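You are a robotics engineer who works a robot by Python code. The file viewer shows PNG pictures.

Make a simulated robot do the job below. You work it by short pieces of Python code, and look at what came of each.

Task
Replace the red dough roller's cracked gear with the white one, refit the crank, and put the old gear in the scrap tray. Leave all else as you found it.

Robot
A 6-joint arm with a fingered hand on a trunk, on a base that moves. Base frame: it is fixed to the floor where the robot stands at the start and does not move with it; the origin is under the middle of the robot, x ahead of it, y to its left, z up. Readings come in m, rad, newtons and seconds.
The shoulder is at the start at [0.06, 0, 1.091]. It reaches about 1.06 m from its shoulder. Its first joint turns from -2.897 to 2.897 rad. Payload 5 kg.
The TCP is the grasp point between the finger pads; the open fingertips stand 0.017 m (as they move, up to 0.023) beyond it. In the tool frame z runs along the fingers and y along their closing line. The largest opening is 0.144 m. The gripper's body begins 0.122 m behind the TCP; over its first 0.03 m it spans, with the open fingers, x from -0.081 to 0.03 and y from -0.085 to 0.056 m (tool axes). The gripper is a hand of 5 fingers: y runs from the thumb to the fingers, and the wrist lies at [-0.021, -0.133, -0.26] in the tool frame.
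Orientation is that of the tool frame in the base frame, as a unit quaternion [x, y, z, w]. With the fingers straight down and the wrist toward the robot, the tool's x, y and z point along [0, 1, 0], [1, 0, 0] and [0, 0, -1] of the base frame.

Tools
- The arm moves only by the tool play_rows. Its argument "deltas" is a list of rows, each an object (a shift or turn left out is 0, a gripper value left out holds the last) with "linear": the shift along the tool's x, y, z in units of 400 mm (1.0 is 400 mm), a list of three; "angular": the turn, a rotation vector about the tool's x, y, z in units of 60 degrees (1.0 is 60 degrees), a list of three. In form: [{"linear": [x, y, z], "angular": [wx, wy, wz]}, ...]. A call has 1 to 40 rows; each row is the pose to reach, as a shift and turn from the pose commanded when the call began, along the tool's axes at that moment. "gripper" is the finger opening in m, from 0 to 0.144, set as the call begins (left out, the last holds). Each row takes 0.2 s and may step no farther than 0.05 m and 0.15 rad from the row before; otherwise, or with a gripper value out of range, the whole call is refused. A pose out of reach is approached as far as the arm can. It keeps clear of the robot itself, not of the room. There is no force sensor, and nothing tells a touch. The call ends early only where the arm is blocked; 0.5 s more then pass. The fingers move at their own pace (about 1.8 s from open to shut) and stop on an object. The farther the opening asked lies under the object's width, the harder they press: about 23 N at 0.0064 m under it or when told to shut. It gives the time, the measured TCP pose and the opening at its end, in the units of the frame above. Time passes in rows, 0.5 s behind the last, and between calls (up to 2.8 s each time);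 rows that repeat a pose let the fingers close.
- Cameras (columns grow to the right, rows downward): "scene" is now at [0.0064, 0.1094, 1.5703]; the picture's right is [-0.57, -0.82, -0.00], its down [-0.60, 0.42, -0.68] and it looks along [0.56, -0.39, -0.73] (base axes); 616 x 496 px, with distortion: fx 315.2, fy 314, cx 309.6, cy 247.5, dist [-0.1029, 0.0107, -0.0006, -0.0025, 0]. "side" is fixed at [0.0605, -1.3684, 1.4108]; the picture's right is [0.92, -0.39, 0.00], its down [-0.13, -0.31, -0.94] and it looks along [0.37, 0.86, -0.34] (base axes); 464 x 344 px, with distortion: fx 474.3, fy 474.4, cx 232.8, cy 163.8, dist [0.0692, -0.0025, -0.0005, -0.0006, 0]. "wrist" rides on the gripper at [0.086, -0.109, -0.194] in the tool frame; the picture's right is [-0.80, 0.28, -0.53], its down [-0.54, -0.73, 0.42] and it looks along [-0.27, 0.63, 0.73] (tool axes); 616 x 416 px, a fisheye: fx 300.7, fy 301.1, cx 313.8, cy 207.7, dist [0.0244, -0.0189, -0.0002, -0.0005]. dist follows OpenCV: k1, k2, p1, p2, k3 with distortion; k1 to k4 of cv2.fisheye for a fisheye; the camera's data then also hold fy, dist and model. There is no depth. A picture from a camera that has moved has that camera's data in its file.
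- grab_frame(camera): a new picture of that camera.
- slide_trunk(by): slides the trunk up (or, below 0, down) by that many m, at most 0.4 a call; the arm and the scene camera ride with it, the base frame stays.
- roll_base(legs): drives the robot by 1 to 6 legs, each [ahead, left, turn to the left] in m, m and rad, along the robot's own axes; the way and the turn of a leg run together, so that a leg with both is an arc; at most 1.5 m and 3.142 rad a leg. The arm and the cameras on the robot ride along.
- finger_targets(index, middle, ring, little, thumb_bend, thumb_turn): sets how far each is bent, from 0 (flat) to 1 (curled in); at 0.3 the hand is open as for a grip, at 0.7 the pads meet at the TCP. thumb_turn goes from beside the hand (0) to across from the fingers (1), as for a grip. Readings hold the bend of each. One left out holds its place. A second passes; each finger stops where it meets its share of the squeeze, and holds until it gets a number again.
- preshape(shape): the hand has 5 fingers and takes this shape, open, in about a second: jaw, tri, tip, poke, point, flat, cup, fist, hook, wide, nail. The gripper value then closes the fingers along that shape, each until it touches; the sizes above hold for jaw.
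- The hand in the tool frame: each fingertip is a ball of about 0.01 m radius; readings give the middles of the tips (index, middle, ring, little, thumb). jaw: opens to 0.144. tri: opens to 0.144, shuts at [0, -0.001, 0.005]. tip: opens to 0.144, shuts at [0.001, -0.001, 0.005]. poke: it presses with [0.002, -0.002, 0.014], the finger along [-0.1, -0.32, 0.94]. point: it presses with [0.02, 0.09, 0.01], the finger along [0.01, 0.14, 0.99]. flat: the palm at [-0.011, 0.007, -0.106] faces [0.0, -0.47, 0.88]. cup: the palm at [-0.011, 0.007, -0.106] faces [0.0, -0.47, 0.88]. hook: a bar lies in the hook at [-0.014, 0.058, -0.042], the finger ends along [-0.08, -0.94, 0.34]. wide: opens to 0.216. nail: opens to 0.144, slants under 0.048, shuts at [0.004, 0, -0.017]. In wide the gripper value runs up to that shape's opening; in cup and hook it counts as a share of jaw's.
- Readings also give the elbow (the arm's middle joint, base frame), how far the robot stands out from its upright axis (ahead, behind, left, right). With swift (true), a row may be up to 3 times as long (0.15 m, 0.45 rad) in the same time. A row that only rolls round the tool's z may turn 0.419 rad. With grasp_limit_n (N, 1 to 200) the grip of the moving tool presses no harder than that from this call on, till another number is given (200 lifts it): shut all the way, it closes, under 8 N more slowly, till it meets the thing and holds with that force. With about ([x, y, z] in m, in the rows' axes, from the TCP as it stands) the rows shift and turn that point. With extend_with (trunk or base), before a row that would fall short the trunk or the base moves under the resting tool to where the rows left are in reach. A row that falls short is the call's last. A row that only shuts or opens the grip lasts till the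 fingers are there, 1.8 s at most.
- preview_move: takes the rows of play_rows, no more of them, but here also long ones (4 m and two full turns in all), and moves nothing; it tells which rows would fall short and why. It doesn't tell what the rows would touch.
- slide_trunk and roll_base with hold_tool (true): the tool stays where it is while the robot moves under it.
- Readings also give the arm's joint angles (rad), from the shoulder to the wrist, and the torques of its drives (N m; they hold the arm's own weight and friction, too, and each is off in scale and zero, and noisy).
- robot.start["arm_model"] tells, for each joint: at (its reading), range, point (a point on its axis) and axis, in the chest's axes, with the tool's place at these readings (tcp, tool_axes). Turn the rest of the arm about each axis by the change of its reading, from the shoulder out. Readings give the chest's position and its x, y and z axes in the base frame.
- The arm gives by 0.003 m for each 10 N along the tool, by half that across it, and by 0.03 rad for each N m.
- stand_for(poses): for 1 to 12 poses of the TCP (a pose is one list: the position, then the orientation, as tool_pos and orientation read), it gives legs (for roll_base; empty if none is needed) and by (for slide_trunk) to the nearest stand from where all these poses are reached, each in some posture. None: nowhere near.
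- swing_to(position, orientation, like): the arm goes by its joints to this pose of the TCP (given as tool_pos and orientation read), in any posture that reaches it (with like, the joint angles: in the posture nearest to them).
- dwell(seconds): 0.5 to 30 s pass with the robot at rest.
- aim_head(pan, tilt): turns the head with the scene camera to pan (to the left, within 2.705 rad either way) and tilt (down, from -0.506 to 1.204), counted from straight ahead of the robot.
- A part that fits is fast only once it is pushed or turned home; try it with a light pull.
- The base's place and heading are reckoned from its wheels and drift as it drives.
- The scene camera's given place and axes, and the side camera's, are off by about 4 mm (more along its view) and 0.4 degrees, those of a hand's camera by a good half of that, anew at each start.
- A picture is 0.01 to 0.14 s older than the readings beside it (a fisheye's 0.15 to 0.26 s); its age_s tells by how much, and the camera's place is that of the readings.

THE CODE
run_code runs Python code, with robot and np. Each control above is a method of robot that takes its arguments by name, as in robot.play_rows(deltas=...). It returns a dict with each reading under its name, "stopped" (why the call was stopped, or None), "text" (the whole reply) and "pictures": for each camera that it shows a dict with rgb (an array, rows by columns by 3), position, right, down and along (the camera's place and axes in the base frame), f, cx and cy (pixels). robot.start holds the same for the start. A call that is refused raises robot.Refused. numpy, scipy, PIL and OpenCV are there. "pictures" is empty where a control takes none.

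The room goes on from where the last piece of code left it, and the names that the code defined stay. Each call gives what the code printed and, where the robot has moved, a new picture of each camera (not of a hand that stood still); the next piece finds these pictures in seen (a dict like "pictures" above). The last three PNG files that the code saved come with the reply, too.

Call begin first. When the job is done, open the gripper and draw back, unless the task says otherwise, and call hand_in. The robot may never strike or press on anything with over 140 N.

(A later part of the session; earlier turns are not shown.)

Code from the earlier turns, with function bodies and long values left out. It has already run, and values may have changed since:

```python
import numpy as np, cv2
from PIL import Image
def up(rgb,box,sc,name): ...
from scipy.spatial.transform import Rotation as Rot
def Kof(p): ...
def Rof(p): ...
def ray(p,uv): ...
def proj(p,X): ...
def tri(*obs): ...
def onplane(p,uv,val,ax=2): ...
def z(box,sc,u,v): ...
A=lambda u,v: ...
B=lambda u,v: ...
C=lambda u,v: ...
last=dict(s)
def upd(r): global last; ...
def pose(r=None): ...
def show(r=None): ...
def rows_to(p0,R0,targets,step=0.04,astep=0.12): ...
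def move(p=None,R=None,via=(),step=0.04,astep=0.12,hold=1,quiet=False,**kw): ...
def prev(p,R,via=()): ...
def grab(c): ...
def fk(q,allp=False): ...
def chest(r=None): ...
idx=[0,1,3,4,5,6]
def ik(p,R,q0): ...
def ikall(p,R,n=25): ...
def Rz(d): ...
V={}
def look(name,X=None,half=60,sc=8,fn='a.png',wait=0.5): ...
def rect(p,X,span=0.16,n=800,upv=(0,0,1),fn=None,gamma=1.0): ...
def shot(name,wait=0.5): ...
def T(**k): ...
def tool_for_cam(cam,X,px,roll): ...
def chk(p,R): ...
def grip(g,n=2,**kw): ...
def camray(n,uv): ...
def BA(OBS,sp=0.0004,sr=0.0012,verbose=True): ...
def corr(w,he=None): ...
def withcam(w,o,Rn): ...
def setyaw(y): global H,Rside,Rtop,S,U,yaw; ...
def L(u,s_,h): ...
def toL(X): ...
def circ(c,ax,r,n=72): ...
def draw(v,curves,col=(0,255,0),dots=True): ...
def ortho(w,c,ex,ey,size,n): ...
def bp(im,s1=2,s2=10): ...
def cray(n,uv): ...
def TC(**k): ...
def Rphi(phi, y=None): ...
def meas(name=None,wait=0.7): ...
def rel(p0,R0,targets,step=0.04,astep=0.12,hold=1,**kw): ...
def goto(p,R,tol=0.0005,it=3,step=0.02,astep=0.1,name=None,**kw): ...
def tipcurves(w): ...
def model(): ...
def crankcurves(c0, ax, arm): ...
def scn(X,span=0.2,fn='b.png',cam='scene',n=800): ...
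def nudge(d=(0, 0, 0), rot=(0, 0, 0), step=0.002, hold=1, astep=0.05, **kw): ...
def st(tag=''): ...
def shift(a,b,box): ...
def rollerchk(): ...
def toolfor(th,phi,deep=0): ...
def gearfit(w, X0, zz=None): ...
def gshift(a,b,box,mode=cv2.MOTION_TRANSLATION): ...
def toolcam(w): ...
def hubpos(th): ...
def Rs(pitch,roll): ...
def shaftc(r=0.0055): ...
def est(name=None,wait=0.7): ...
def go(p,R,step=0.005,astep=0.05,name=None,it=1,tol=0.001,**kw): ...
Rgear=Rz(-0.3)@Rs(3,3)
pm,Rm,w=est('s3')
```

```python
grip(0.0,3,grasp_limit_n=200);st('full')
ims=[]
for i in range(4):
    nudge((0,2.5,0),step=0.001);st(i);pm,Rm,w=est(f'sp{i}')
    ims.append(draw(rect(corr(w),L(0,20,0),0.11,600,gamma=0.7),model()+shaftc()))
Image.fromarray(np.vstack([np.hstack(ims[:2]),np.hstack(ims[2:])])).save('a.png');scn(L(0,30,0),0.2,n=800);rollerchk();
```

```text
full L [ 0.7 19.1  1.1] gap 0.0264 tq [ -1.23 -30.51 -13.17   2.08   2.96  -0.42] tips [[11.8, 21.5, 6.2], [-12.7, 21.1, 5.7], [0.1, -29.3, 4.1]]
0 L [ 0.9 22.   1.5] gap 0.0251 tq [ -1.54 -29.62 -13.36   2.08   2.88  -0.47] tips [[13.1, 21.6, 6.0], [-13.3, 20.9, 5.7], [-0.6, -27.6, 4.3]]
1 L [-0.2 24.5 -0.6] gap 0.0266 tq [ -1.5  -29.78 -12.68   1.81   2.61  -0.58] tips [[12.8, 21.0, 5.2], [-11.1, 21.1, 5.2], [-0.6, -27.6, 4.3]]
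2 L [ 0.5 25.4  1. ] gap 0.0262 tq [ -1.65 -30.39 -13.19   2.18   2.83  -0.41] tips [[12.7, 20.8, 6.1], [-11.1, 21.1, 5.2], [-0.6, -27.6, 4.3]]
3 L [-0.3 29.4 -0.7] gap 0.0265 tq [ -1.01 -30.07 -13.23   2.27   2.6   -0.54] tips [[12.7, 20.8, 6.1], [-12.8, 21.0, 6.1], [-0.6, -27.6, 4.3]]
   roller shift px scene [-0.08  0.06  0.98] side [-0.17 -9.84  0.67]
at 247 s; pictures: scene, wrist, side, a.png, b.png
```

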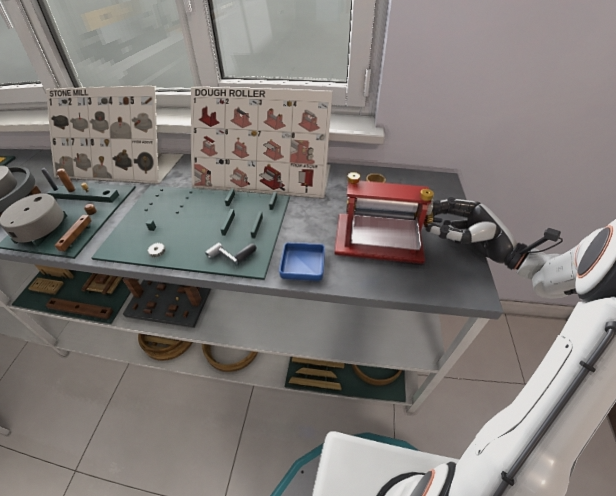

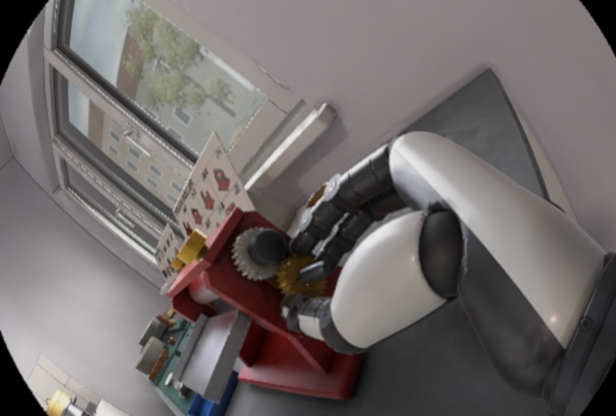

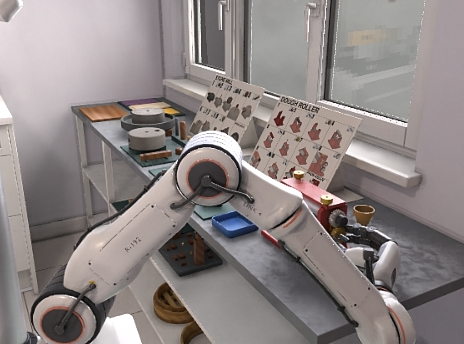

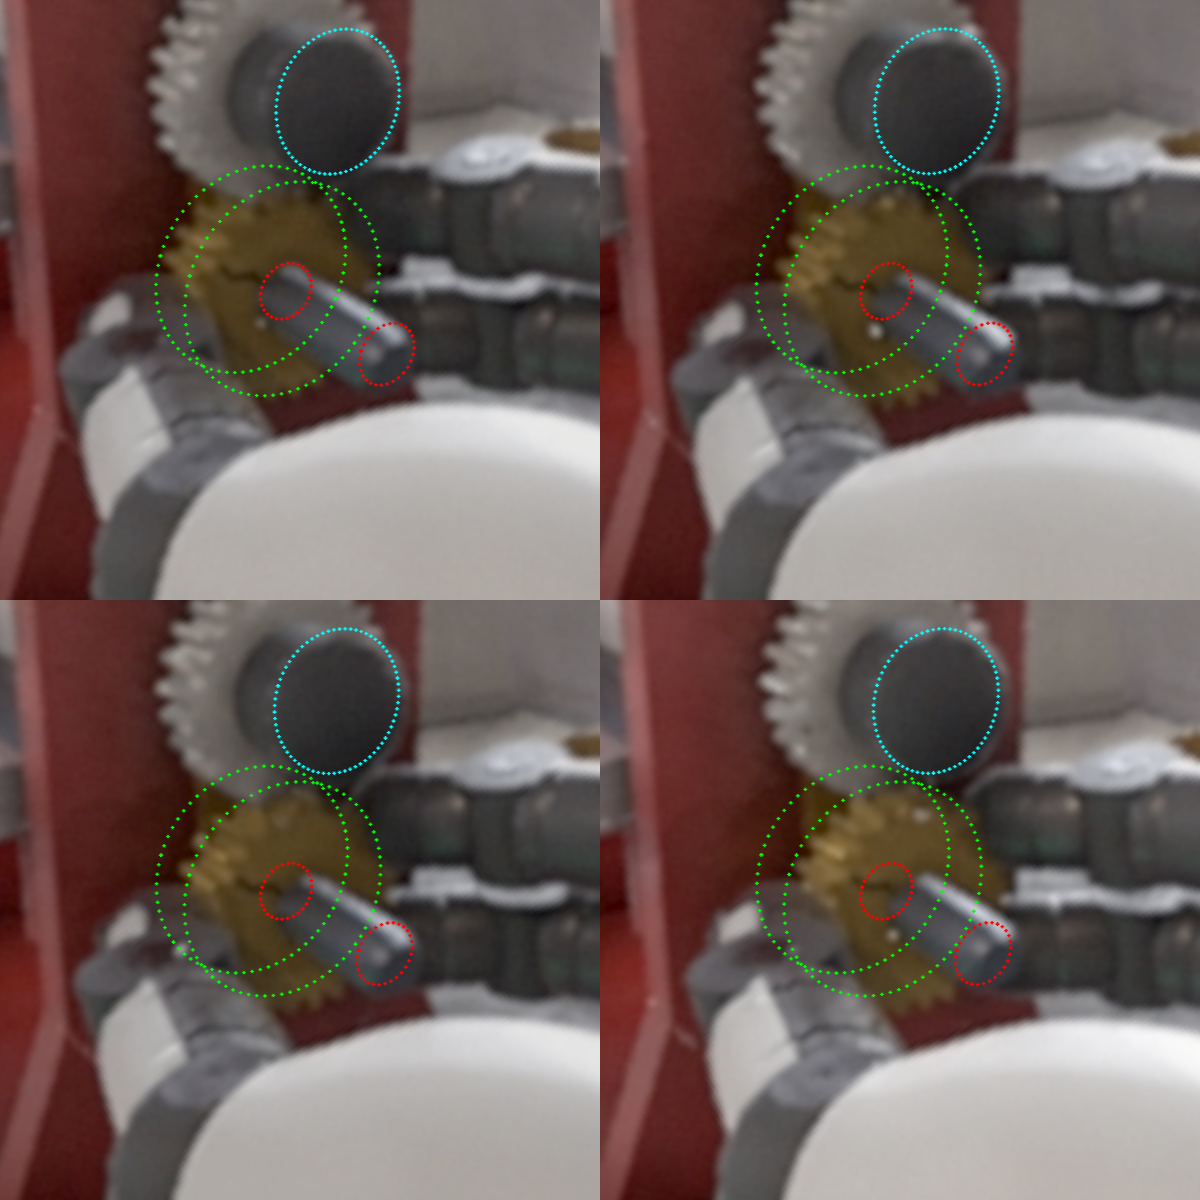

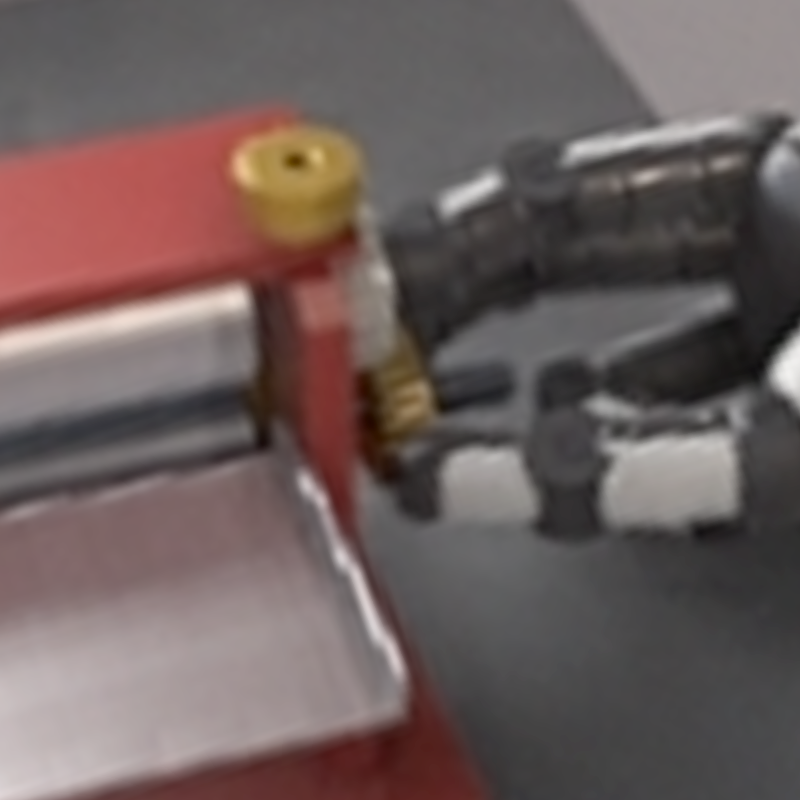

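```python
grip(0.05,4);st('open')
nudge((0,-4.5,0),step=0.0015);st()
grip(0.0,5,grasp_limit_n=8);st('8N')
grip(0.0,3,grasp_limit_n=16);st('16N')
ims=[]
for i,d in enumerate((0,10,10,6)):
    if d: nudge((0,d,0),step=0.002)
    pm,Rm,w=est(f'sq{i}');st(i)
    ims.append(draw(rect(corr(w),L(0,30,0),0.11,600,gamma=0.7),model()+shaftc()))
Image.fromarray(np.vstack([np.hstack(ims[:2]),np.hstack(ims[2:])])).save('a.png');scn(L(0,30,0),0.2,n=800);
```

```text
open L [-0.2 29.5 -1.1] gap 0.048 tq [ -1.51 -30.5  -12.81   2.25   2.96  -0.48] tips [[12.1, 34.8, 6.0], [-12.5, 34.9, 6.0], [0.0, -36.1, 3.8]]
 L [-1.1 25.9  1. ] gap 0.048 tq [ -1.83 -30.72 -12.42   2.31   2.87  -0.5 ] tips [[12.1, 34.8, 6.0], [-12.5, 34.9, 6.0], [0.0, -36.1, 3.8]]
8N L [-1.  26.   1.2] gap 0.0277 tq [ -1.11 -30.12 -12.61   2.17   2.87  -0.5 ] tips [[11.8, 22.9, 6.1], [-11.5, 23.6, 5.9], [-0.7, -27.5, 3.6]]
16N L [-1.1 25.9  1.2] gap 0.0272 tq [ -0.9  -29.79 -12.66   2.21   2.86  -0.38] tips [[11.8, 22.9, 6.1], [-11.8, 21.6, 6.2], [0.6, -27.0, 3.8]]
0 L [-1.1 26.   1.2] gap 0.0269 tq [ -1.27 -30.93 -13.33   2.26   2.87  -0.46] tips [[11.8, 22.9, 6.1], [-11.8, 21.6, 6.2], [0.6, -27.0, 3.8]]
1 L [-0.6 34.2  1. ] gap 0.027 tq [ -1.31 -30.73 -13.23   2.26   2.88  -0.49] tips [[11.8, 22.9, 6.1], [-11.8, 21.6, 6.2], [1.3, -27.1, 4.0]]
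2 L [-0.2 42.9  1.6] gap 0.0255 tq [ -1.87 -30.86 -13.21   2.36   2.73  -0.46] tips [[12.3, 21.9, 5.9], [-11.8, 21.6, 6.2], [-0.5, -27.3, 3.9]]
3 L [-1.3 49.7  1.7] gap 0.0255 tq [ -1.07 -31.29 -14.13   2.47   2.97  -0.42] tips [[12.3, 21.9, 5.9], [-11.8, 21.6, 6.2], [-0.5, -27.3, 3.9]]
at 260 s; pictures: scene, wrist, side, a.png, b.png
```

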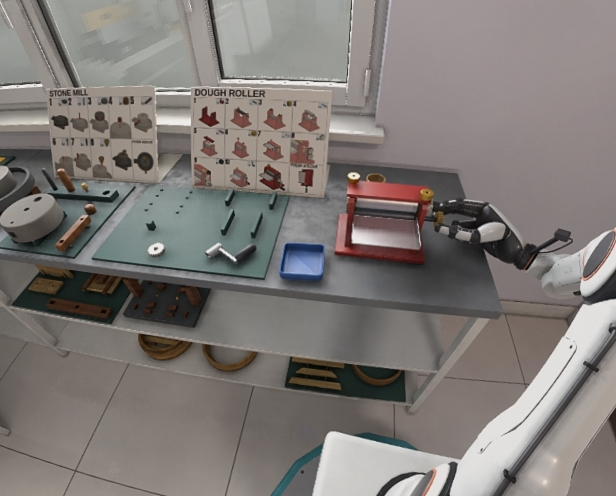

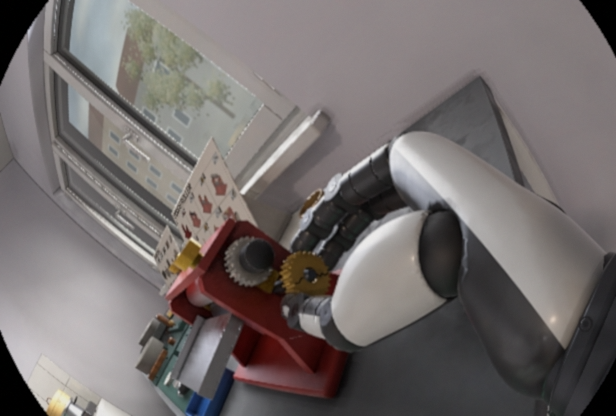

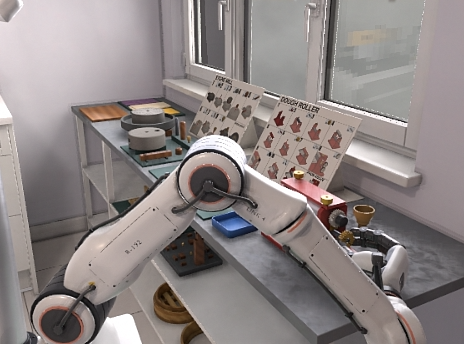

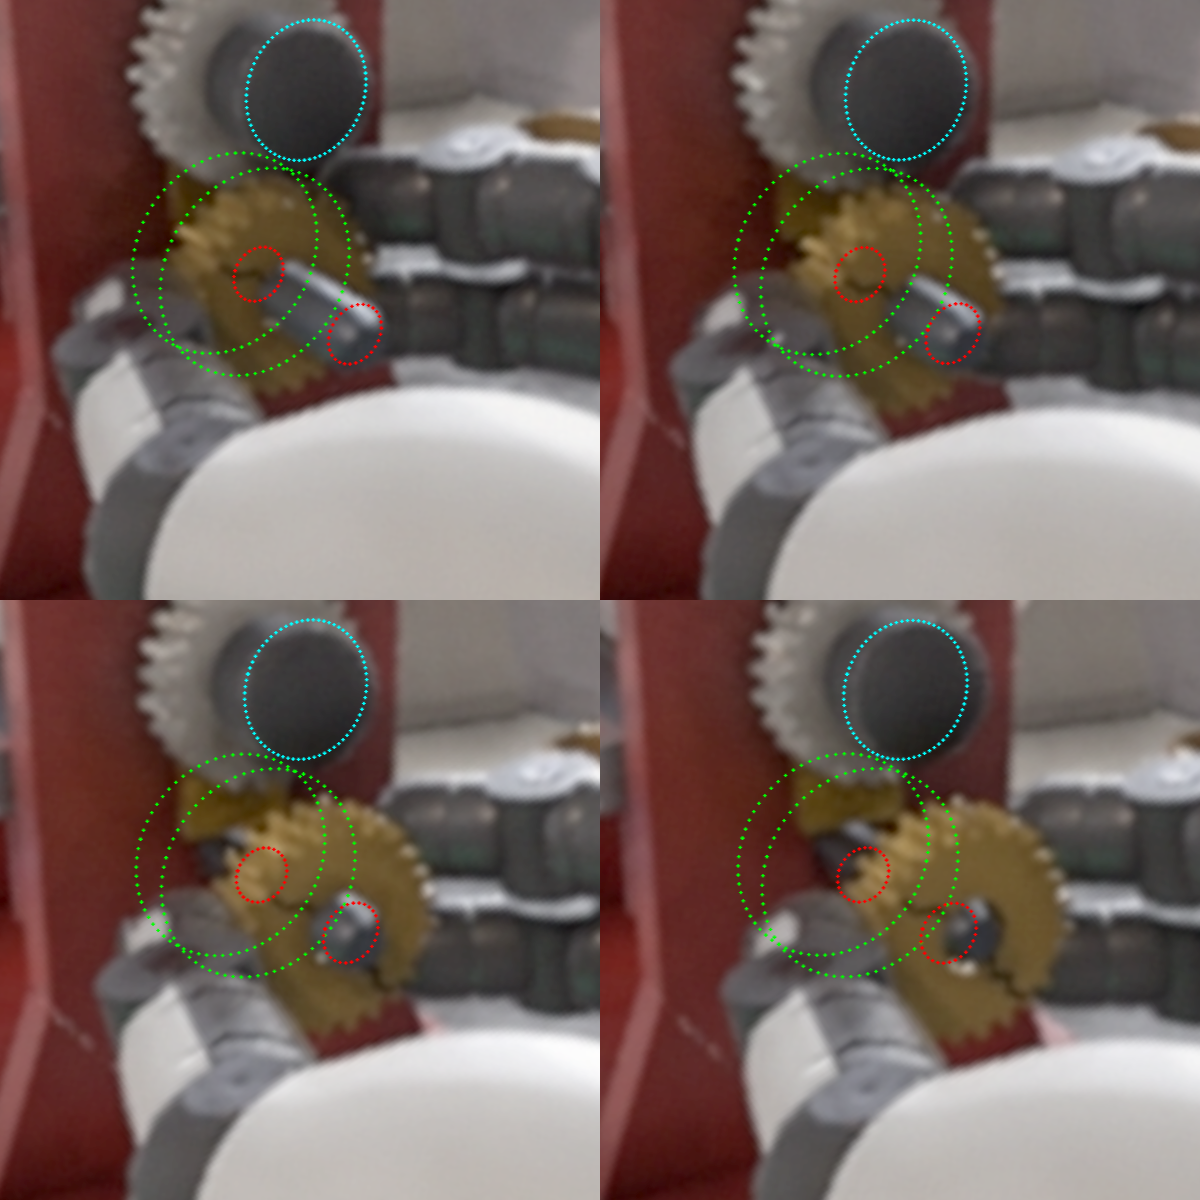

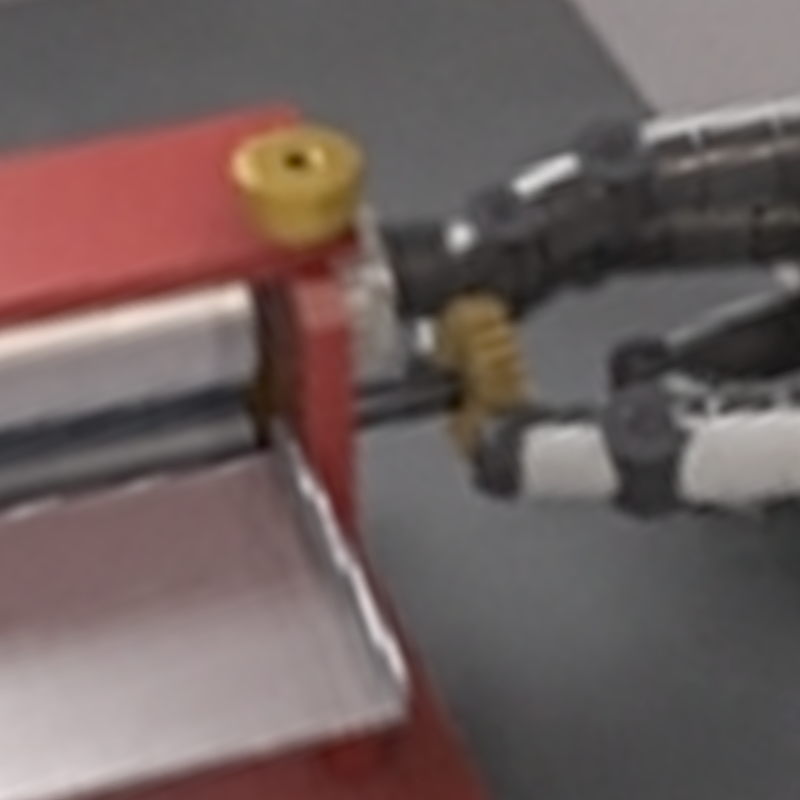

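```python
ims=[]
for i,d in enumerate((6,6,8,15)):
    nudge((0,d,0),step=0.002)
    pm,Rm,w=est(f'sr{i}');st(i)
    ims.append(draw(rect(corr(w),L(0,45,0),0.11,600,gamma=0.7),model()+shaftc()))
Image.fromarray(np.vstack([np.hstack(ims[:2]),np.hstack(ims[2:])])).save('a.png');scn(L(0,30,0),0.2,n=800);
c=grab('scene');Image.fromarray(ortho(c,np.array([0.53,-0.28,0.825]),np.array([0,-1,0.]),np.array([-1,0,0.]),0.3,600)).save('c.png')
```

```text
0 L [-0.1 55.9  1. ] gap 0.0255 tq [ -1.12 -30.88 -12.59   2.33   2.74  -0.47] tips [[12.3, 21.9, 5.9], [-11.8, 21.6, 6.2], [-0.5, -27.3, 3.9]]
1 L [ 0.3 62.7  1.8] gap 0.0255 tq [ -1.71 -31.04 -13.36   2.38   3.05  -0.54] tips [[12.3, 21.9, 5.9], [-11.8, 21.6, 6.2], [-0.5, -27.3, 3.9]]
2 L [ 0.6 71.1  0.9] gap 0.0255 tq [ -1.64 -31.62 -13.08   2.41   2.85  -0.43] tips [[12.3, 21.9, 5.9], [-11.8, 21.6, 6.2], [-0.5, -27.3, 3.9]]
3 L [ 0.4 84.6  0.9] gap 0.0255 tq [ -1.38 -31.73 -13.72   2.43   2.86  -0.46] tips [[12.3, 21.9, 5.9], [-11.8, 21.6, 6.2], [-0.5, -27.3, 3.9]]
at 268 s; pictures: scene, wrist, side, a.png, b.png, c.png
```

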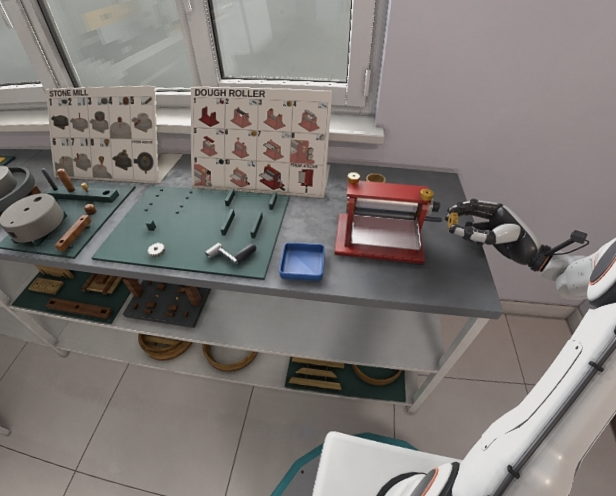

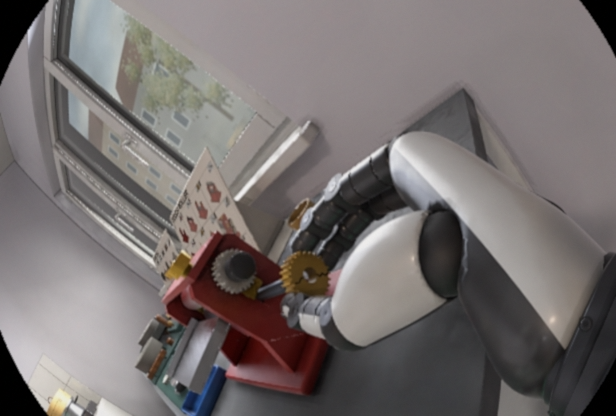

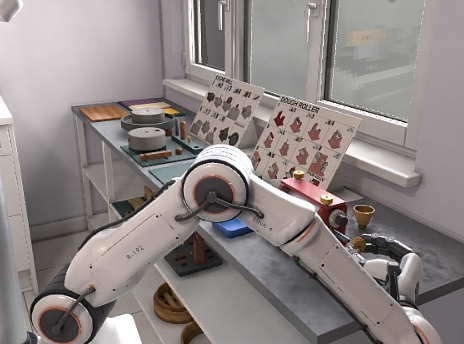

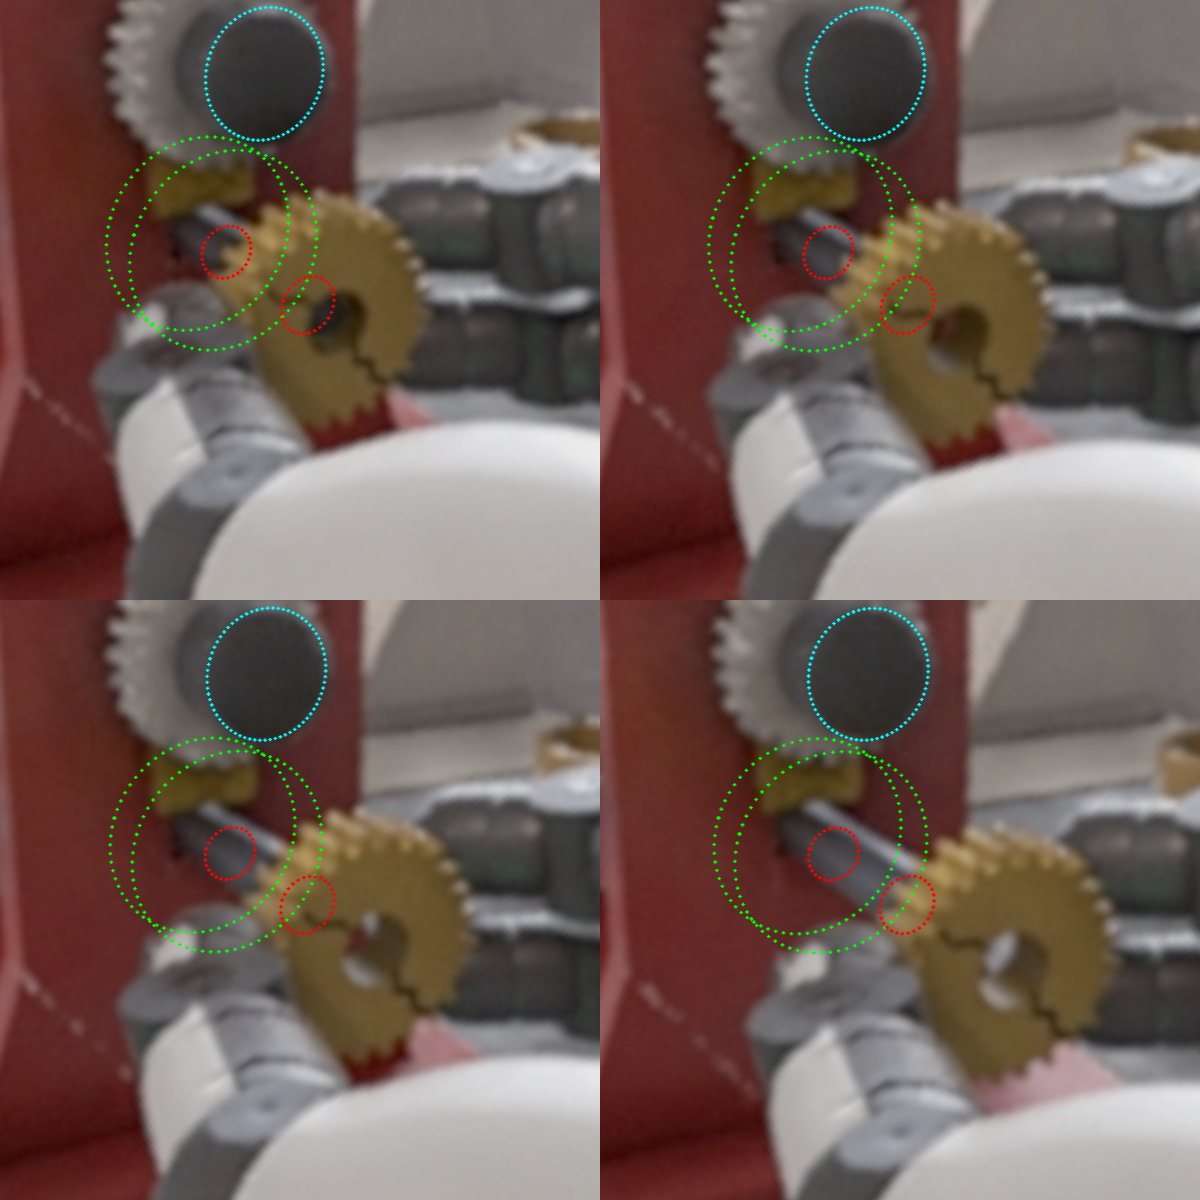

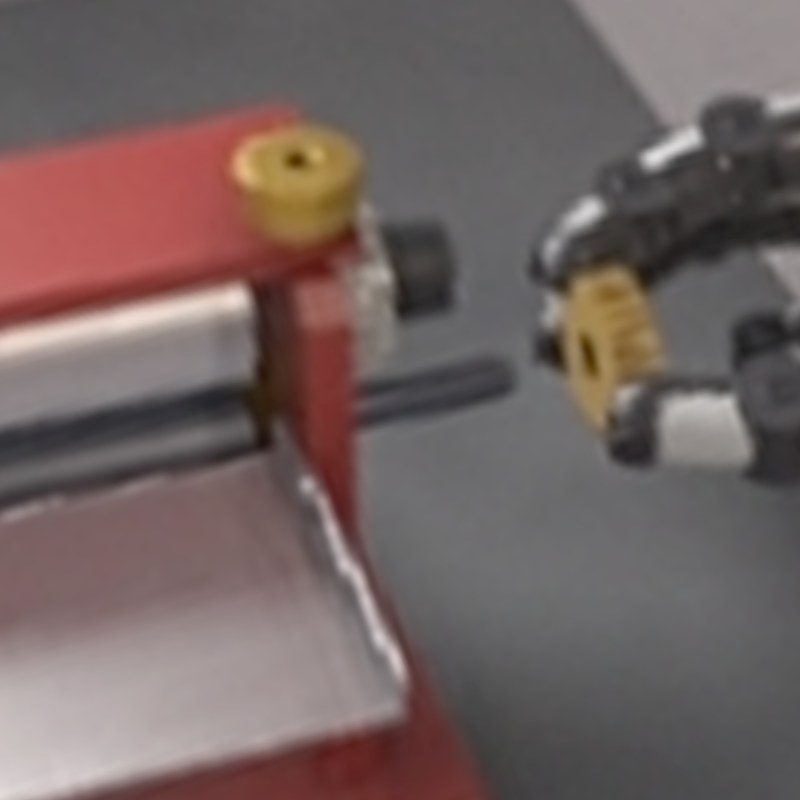

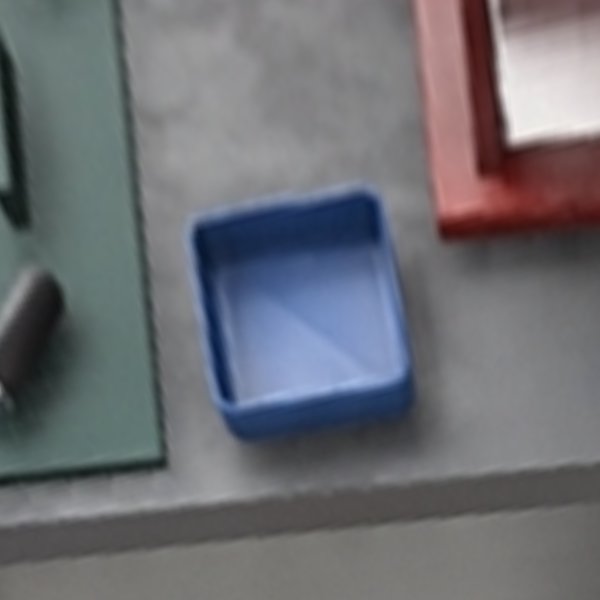

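```python
move(L(0,120,70),Rgear,quiet=True,step=0.02)
move(L(0,120,150),Rphi(0),quiet=True,step=0.03)
move([0.52,-0.28,1.04],Rphi(0,40),via=[([0.6,-0.45,1.05],Rphi(0,20))],quiet=True,step=0.03)
move([0.53,-0.30,0.97],Rphi(0,55),quiet=True,step=0.02)
pm,Rm,w=est('t1');st()
Image.fromarray(ortho(corr(w),np.array([0.53,-0.28,0.825]),np.array([0,-1,0.]),np.array([-1,0,0.]),0.3,900)).save('a.png')
```

```text
L [-120.  -245.8   85. ] gap 0.0255 tq [ -1.16 -19.25 -19.46   1.14  -0.84  -0.13] tips [[12.3, 21.9, 5.9], [-11.8, 21.6, 6.2], [-0.5, -27.3, 3.9]]
at 278 s; pictures: scene, wrist, side, a.png
```

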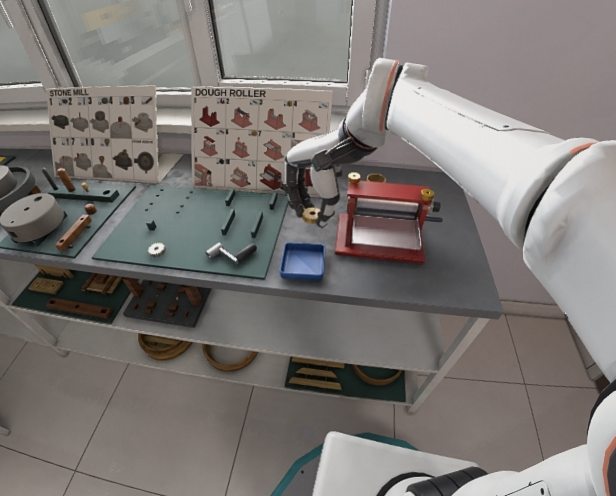

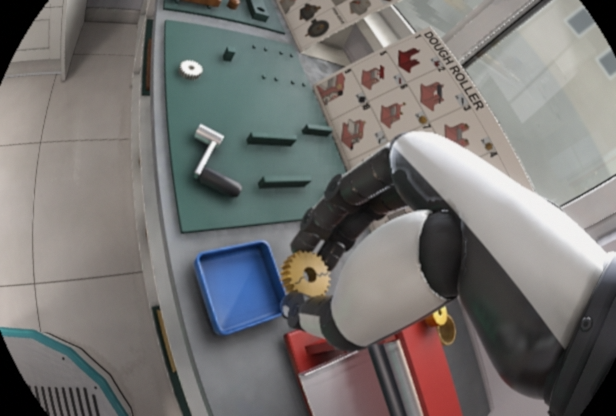

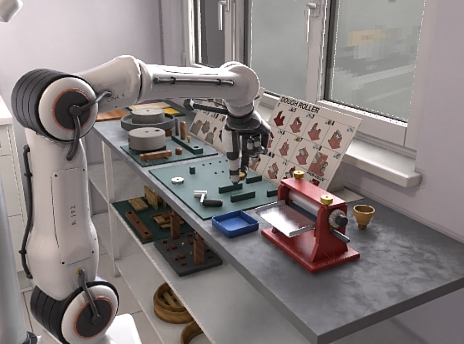

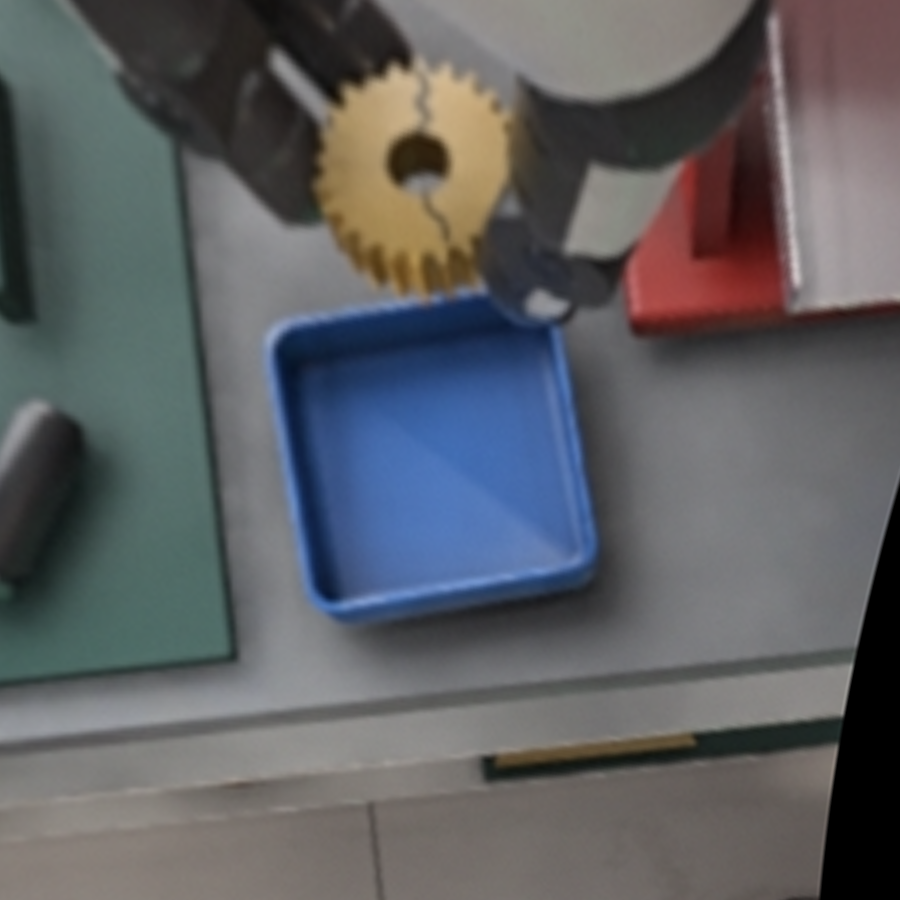

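```python
Rt=Rphi(0,55);ct=np.array([0.5305,-0.274])+0.002*Rt[:2,1]
go(np.r_[ct,0.86],Rt,step=0.015,name='t2')
Image.fromarray(ortho(corr(V['t2']),np.array([0.53,-0.28,0.825]),np.array([0,-1,0.]),np.array([-1,0,0.]),0.3,700)).save('a.png')
go(np.r_[ct,0.832],Rt,step=0.005)
for i in range(4):
    pm,Rm,w=est()
    if pm[2]<0.8245: break
    nudge((0,0,-2.5),step=0.001);print(pose()[0],np.array(last['joint torques'])[idx])
scn(np.r_[ct,0.83],0.25);
```

```text
go L [-113.1 -272.4  -21.9] err [ 0.7 -0.4  1.8] deg [-0.19  0.17  0.11] gap 0.0255 tq [ -1.4  -21.18 -18.09   0.96  -0.89  -0.14]
go L [-112.9 -271.4  -52.3] err [ 0.9  0.6 -0.6] deg [ 0.04  0.12 -0.1 ] gap 0.0255 tq [ -1.68 -21.56 -17.44   0.98  -0.89  -0.32]
[ 0.5315 -0.2744  0.829 ] [ -1.5  -20.83 -17.29   0.89  -0.85  -0.17]
[ 0.5325 -0.2731  0.8258] [ -1.6  -22.25 -18.15   1.05  -0.9   -0.19]
[ 0.5328 -0.2728  0.8232] [ -0.92 -21.41 -17.77   1.02  -0.95  -0.26]
at 291 s; pictures: scene, wrist, side, a.png, b.png
```

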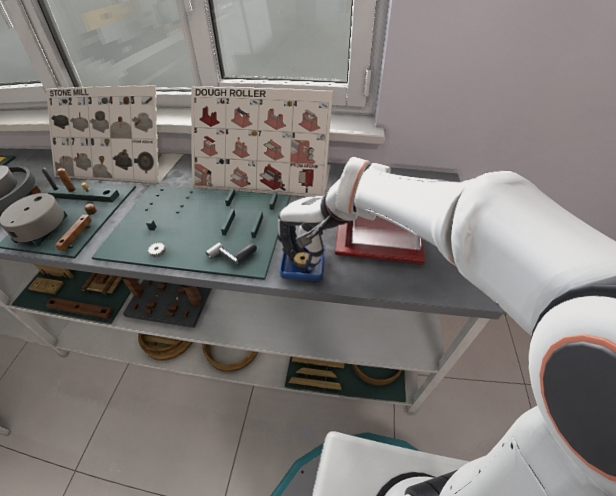

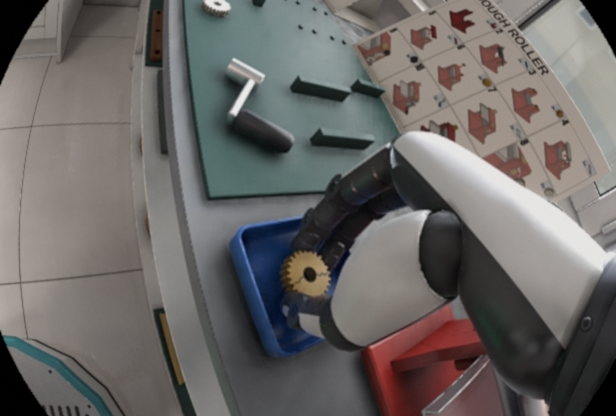

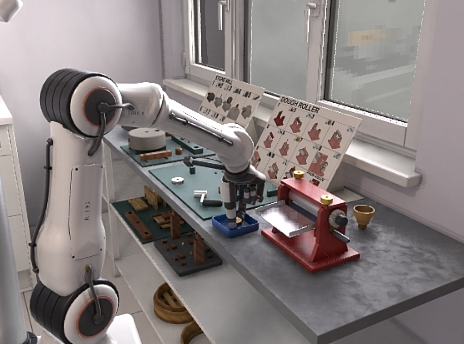

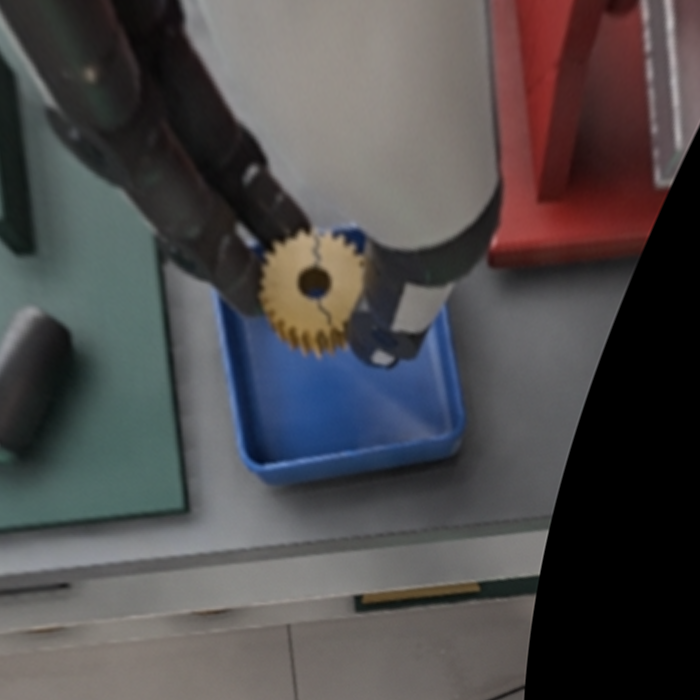

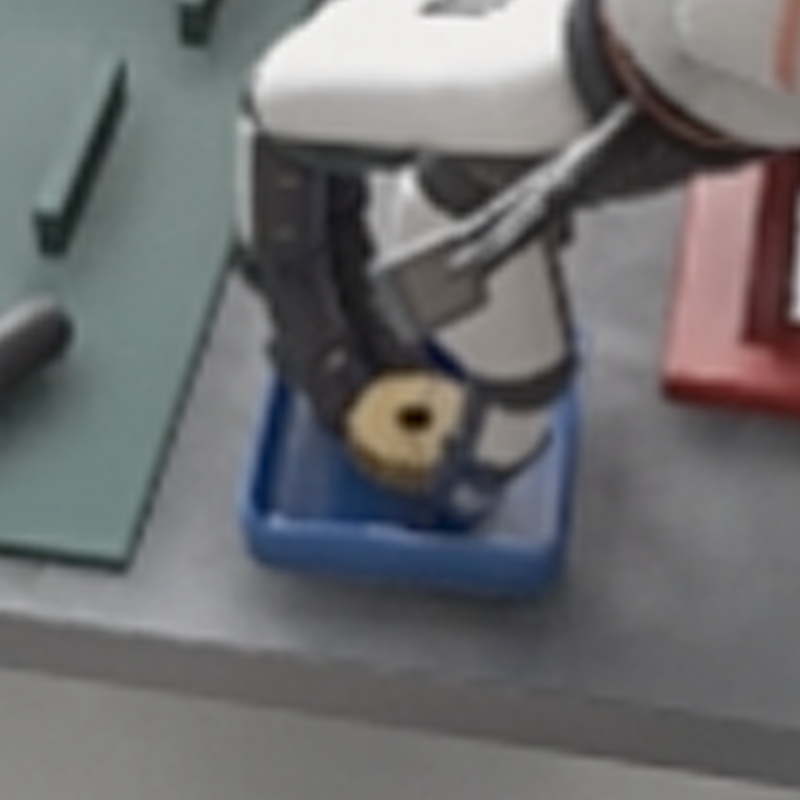

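```python
grip(0.036,3);nudge((0,0,3),step=0.0015,gripper=0.042,hold=2);st()
nudge((0,0,60),step=0.01)
move([0.52,-0.26,0.95],Rt,quiet=True)
pm,Rm,w=est('t3');Image.fromarray(ortho(corr(w),np.array([0.53,-0.28,0.825]),np.array([0,-1,0.]),np.array([-1,0,0.]),0.3,700)).save('a.png')
WG=np.array([0.4797,0.0937,0.8165])
for yy in(50,60,75): chk(WG+[0,0,0.006],Rphi(0,yy))
```

```text
L [-112.9 -270.5  -58.1] gap 0.0421 tq [ -0.83 -21.38 -17.03   0.9   -0.82  -0.28] tips [[13.0, 30.9, 5.1], [-12.0, 31.4, 4.6], [0.0, -33.4, 5.3]]
p [0.4797 0.0937 0.8225] q [-1.06  0.66  0.    1.17 -0.38  0.8   0.07] e 0.0 sv 0.059
 tips [[0.49, 0.126, 0.817], [0.509, 0.11, 0.818], [0.5, 0.063, 0.9], [0.512, 0.051, 0.91], [0.458, 0.068, 0.817]] wrist [ 0.41  -0.022  1.082]
p [0.4797 0.0937 0.8225] q [-1.02  0.66  0.    1.16 -0.18  0.78 -0.25] e 0.0 sv 0.061
 tips [[0.484, 0.127, 0.817], [0.506, 0.115, 0.818], [0.505, 0.067, 0.9], [0.518, 0.057, 0.91], [0.463, 0.065, 0.817]] wrist [ 0.431 -0.032  1.082]
p [0.4797 0.0937 0.8225] q [-0.97  0.7   0.    1.09  0.07  0.87 -0.73] e 0.0 sv 0.057
 tips [[0.475, 0.127, 0.817], [0.499, 0.121, 0.818], [0.511, 0.075, 0.9], [0.527, 0.069, 0.91], [0.471, 0.061, 0.817]] wrist [ 0.466 -0.04   1.082]
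at 297 s; pictures: scene, wrist, side, a.png
```

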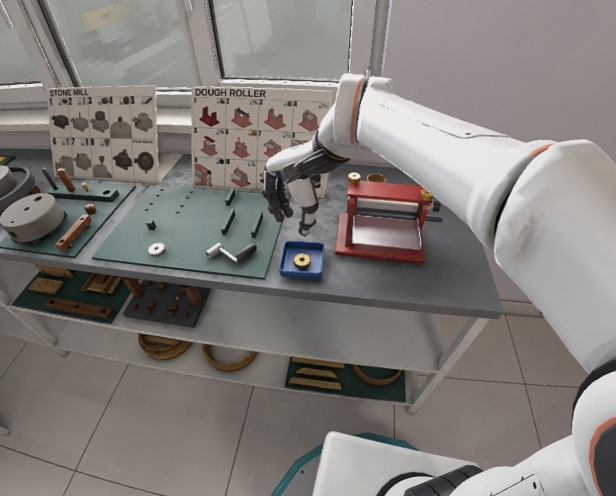

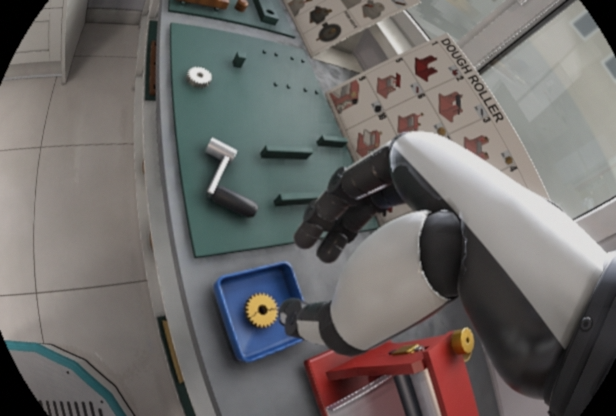

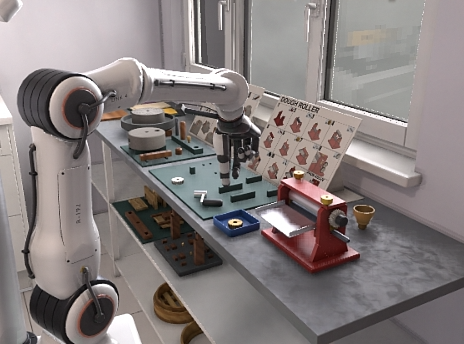

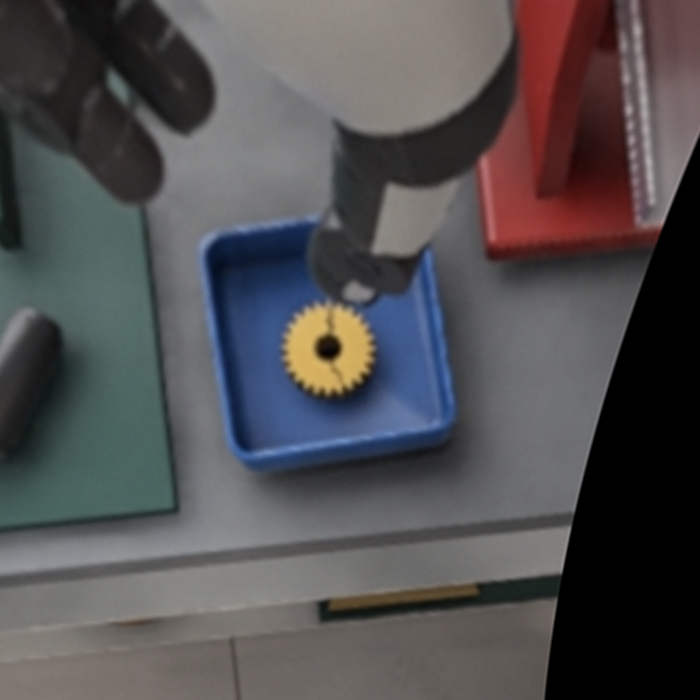

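```python
Rw=Rphi(0,62)@Rot.from_euler('y',-2,degrees=True).as_matrix()
move(WG+[0.03,-0.03,0.10],Rw,quiet=True,gripper=0.056,step=0.03)
pm,Rm,w=est('w1')
pm,Rm,w=go(WG+[0.02,-0.012,0.05],Rw,step=0.015,name='w2')
pm,Rm,w=go(WG+[0,0,0.028],Rw,step=0.01,name='w3')
obs=[];ims=[]
for n in('m1','m2','m3','k1','t1','t3','w1','w2','w3'):
    o,im=gearfit(V[n],WG);print(n,[(a.round(4).tolist(),round(b*1000,2)) for a,b in o]);ims.append(im);obs.append((corr(V[n]),proj(corr(V[n]),o[0][0])))
print(tri(*obs[:-1]))
Image.fromarray(np.hstack(ims[-3:]).astype(np.uint8)).save('a.png')
```

```text
go L [-105.2 -626.4  -15.9] err [2.7 1.  1.3] deg [0.24 0.22 0.26] gap 0.0546 tq [ -1.38 -37.31 -19.43   0.15  -1.77  -0.2 ]
go L [-126.  -641.2  -40.2] err [ 0.5  0.3 -1. ] deg [0.19 0.19 0.29] gap 0.0546 tq [ -1.33 -36.93 -18.86  -0.07  -1.71  -0.2 ]
m1 [([0.4808, 0.0942, 0.8165], np.float64(19.51)), ([0.4807, 0.0939, 0.8165], np.float64(5.85))]
m2 [([0.4795, 0.0933, 0.8165], np.float64(19.48)), ([0.4791, 0.093, 0.8165], np.float64(5.85))]
m3 [([0.4788, 0.0938, 0.8165], np.float64(19.45)), ([0.4789, 0.0936, 0.8165], np.float64(6.01))]
k1 [([0.4796, 0.0944, 0.8165], np.float64(19.63)), ([0.4795, 0.0939, 0.8165], np.float64(5.65))]
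t1 [([0.4777, 0.0947, 0.8165], np.float64(19.87)), ([0.4777, 0.0945, 0.8165], np.float64(5.09))]
t3 [([0.4795, 0.0966, 0.8165], np.float64(20.01)), ([0.4795, 0.0963, 0.8165], np.float64(5.48))]
w1 [([0.4782, 0.0939, 0.8165], np.float64(19.41)), ([0.4781, 0.0936, 0.8165], np.float64(6.13))]
w2 [([0.48, 0.094, 0.8165], np.float64(19.52)), ([0.4798, 0.0939, 0.8165], np.float64(6.2))]
w3 [([0.48, 0.0929, 0.8165], np.float64(19.4)), ([0.4796, 0.0929, 0.8165], np.float64(6.12))]
(array([0.4788, 0.0933, 0.8181]), array([0.0018, 0.0008, 0.0003, 0.0004, 0.0015, 0.0009, 0.0011, 0.0005]))
at 305 s; pictures: scene, wrist, side, a.png
```

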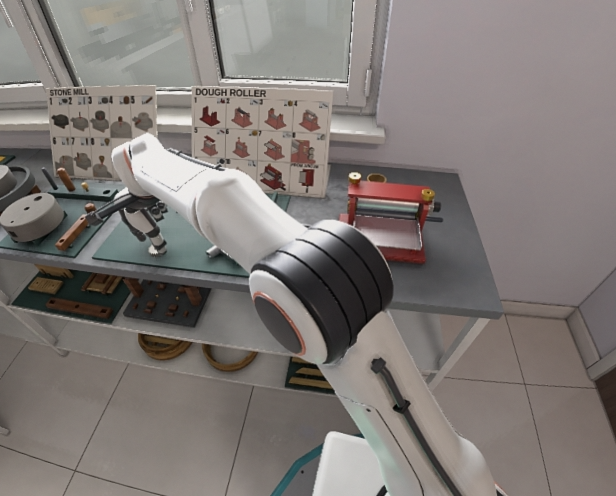

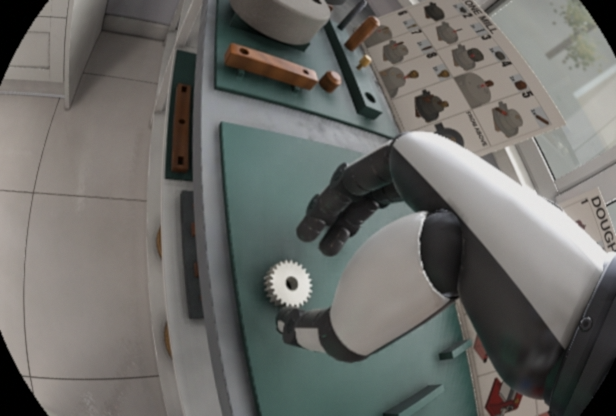

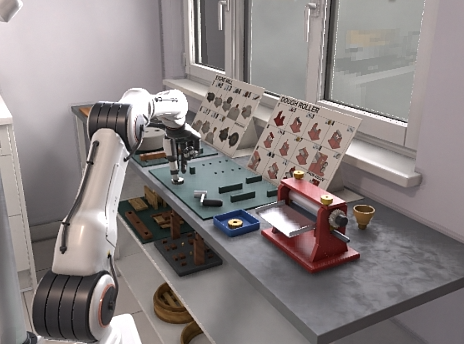

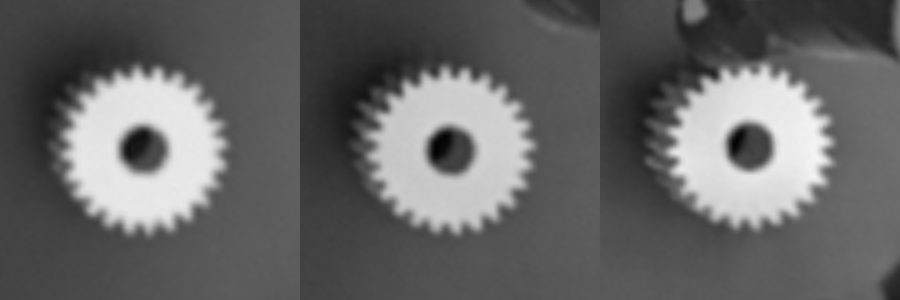

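```python
WG=np.array([0.479,0.0932,0.8178])
def tq(n=3):
    return np.mean([np.array(upd(robot.dwell(seconds=0.5))['joint torques'])[idx] for _ in range(n)],0).round(2)
pm,Rm,w=go(np.r_[WG[:2]+0.001*Rw[:2,1],0.829],Rw,step=0.004,gripper=0.052,it=2)
t0=tq();print(t0)
for i in range(8):
    nudge((0,0,-1),step=0.001);pm,Rm,w=est(wait=0.5);t=tq(2);print(i,pm,t)
    if t[1]-t0[1]>1.8 or pm[2]<0.8215: break
v=rect(toolcam(w),[0,0,0.005],0.11,800,upv=(0,1,0),gamma=0.8)
Image.fromarray(draw(v,[circ(np.array([0,-0.001,0.005]),[0,0,1],0.021)])).save('a.png')
```

```text
go L [-127.2 -641.7  -55.5] err [-0.5  0.2 -0.8] deg [-0.36  0.14 -0.22] gap 0.0532 tq [ -1.21 -37.53 -18.44  -0.16  -1.65  -0.19]
[ -1.28 -37.47 -18.93  -0.05  -1.73  -0.22]
0 [0.4789 0.0938 0.8284] [ -1.56 -37.35 -18.81  -0.04  -1.77  -0.2 ]
1 [0.4783 0.0939 0.8263] [ -1.4  -37.32 -19.04  -0.06  -1.76  -0.26]
2 [0.4782 0.0936 0.8261] [ -1.38 -37.13 -18.4   -0.09  -1.78  -0.17]
3 [0.4786 0.0931 0.8257] [ -1.34 -35.05 -17.44  -0.11  -1.52  -0.33]
at 319 s; pictures: scene, wrist, side, a.png
```

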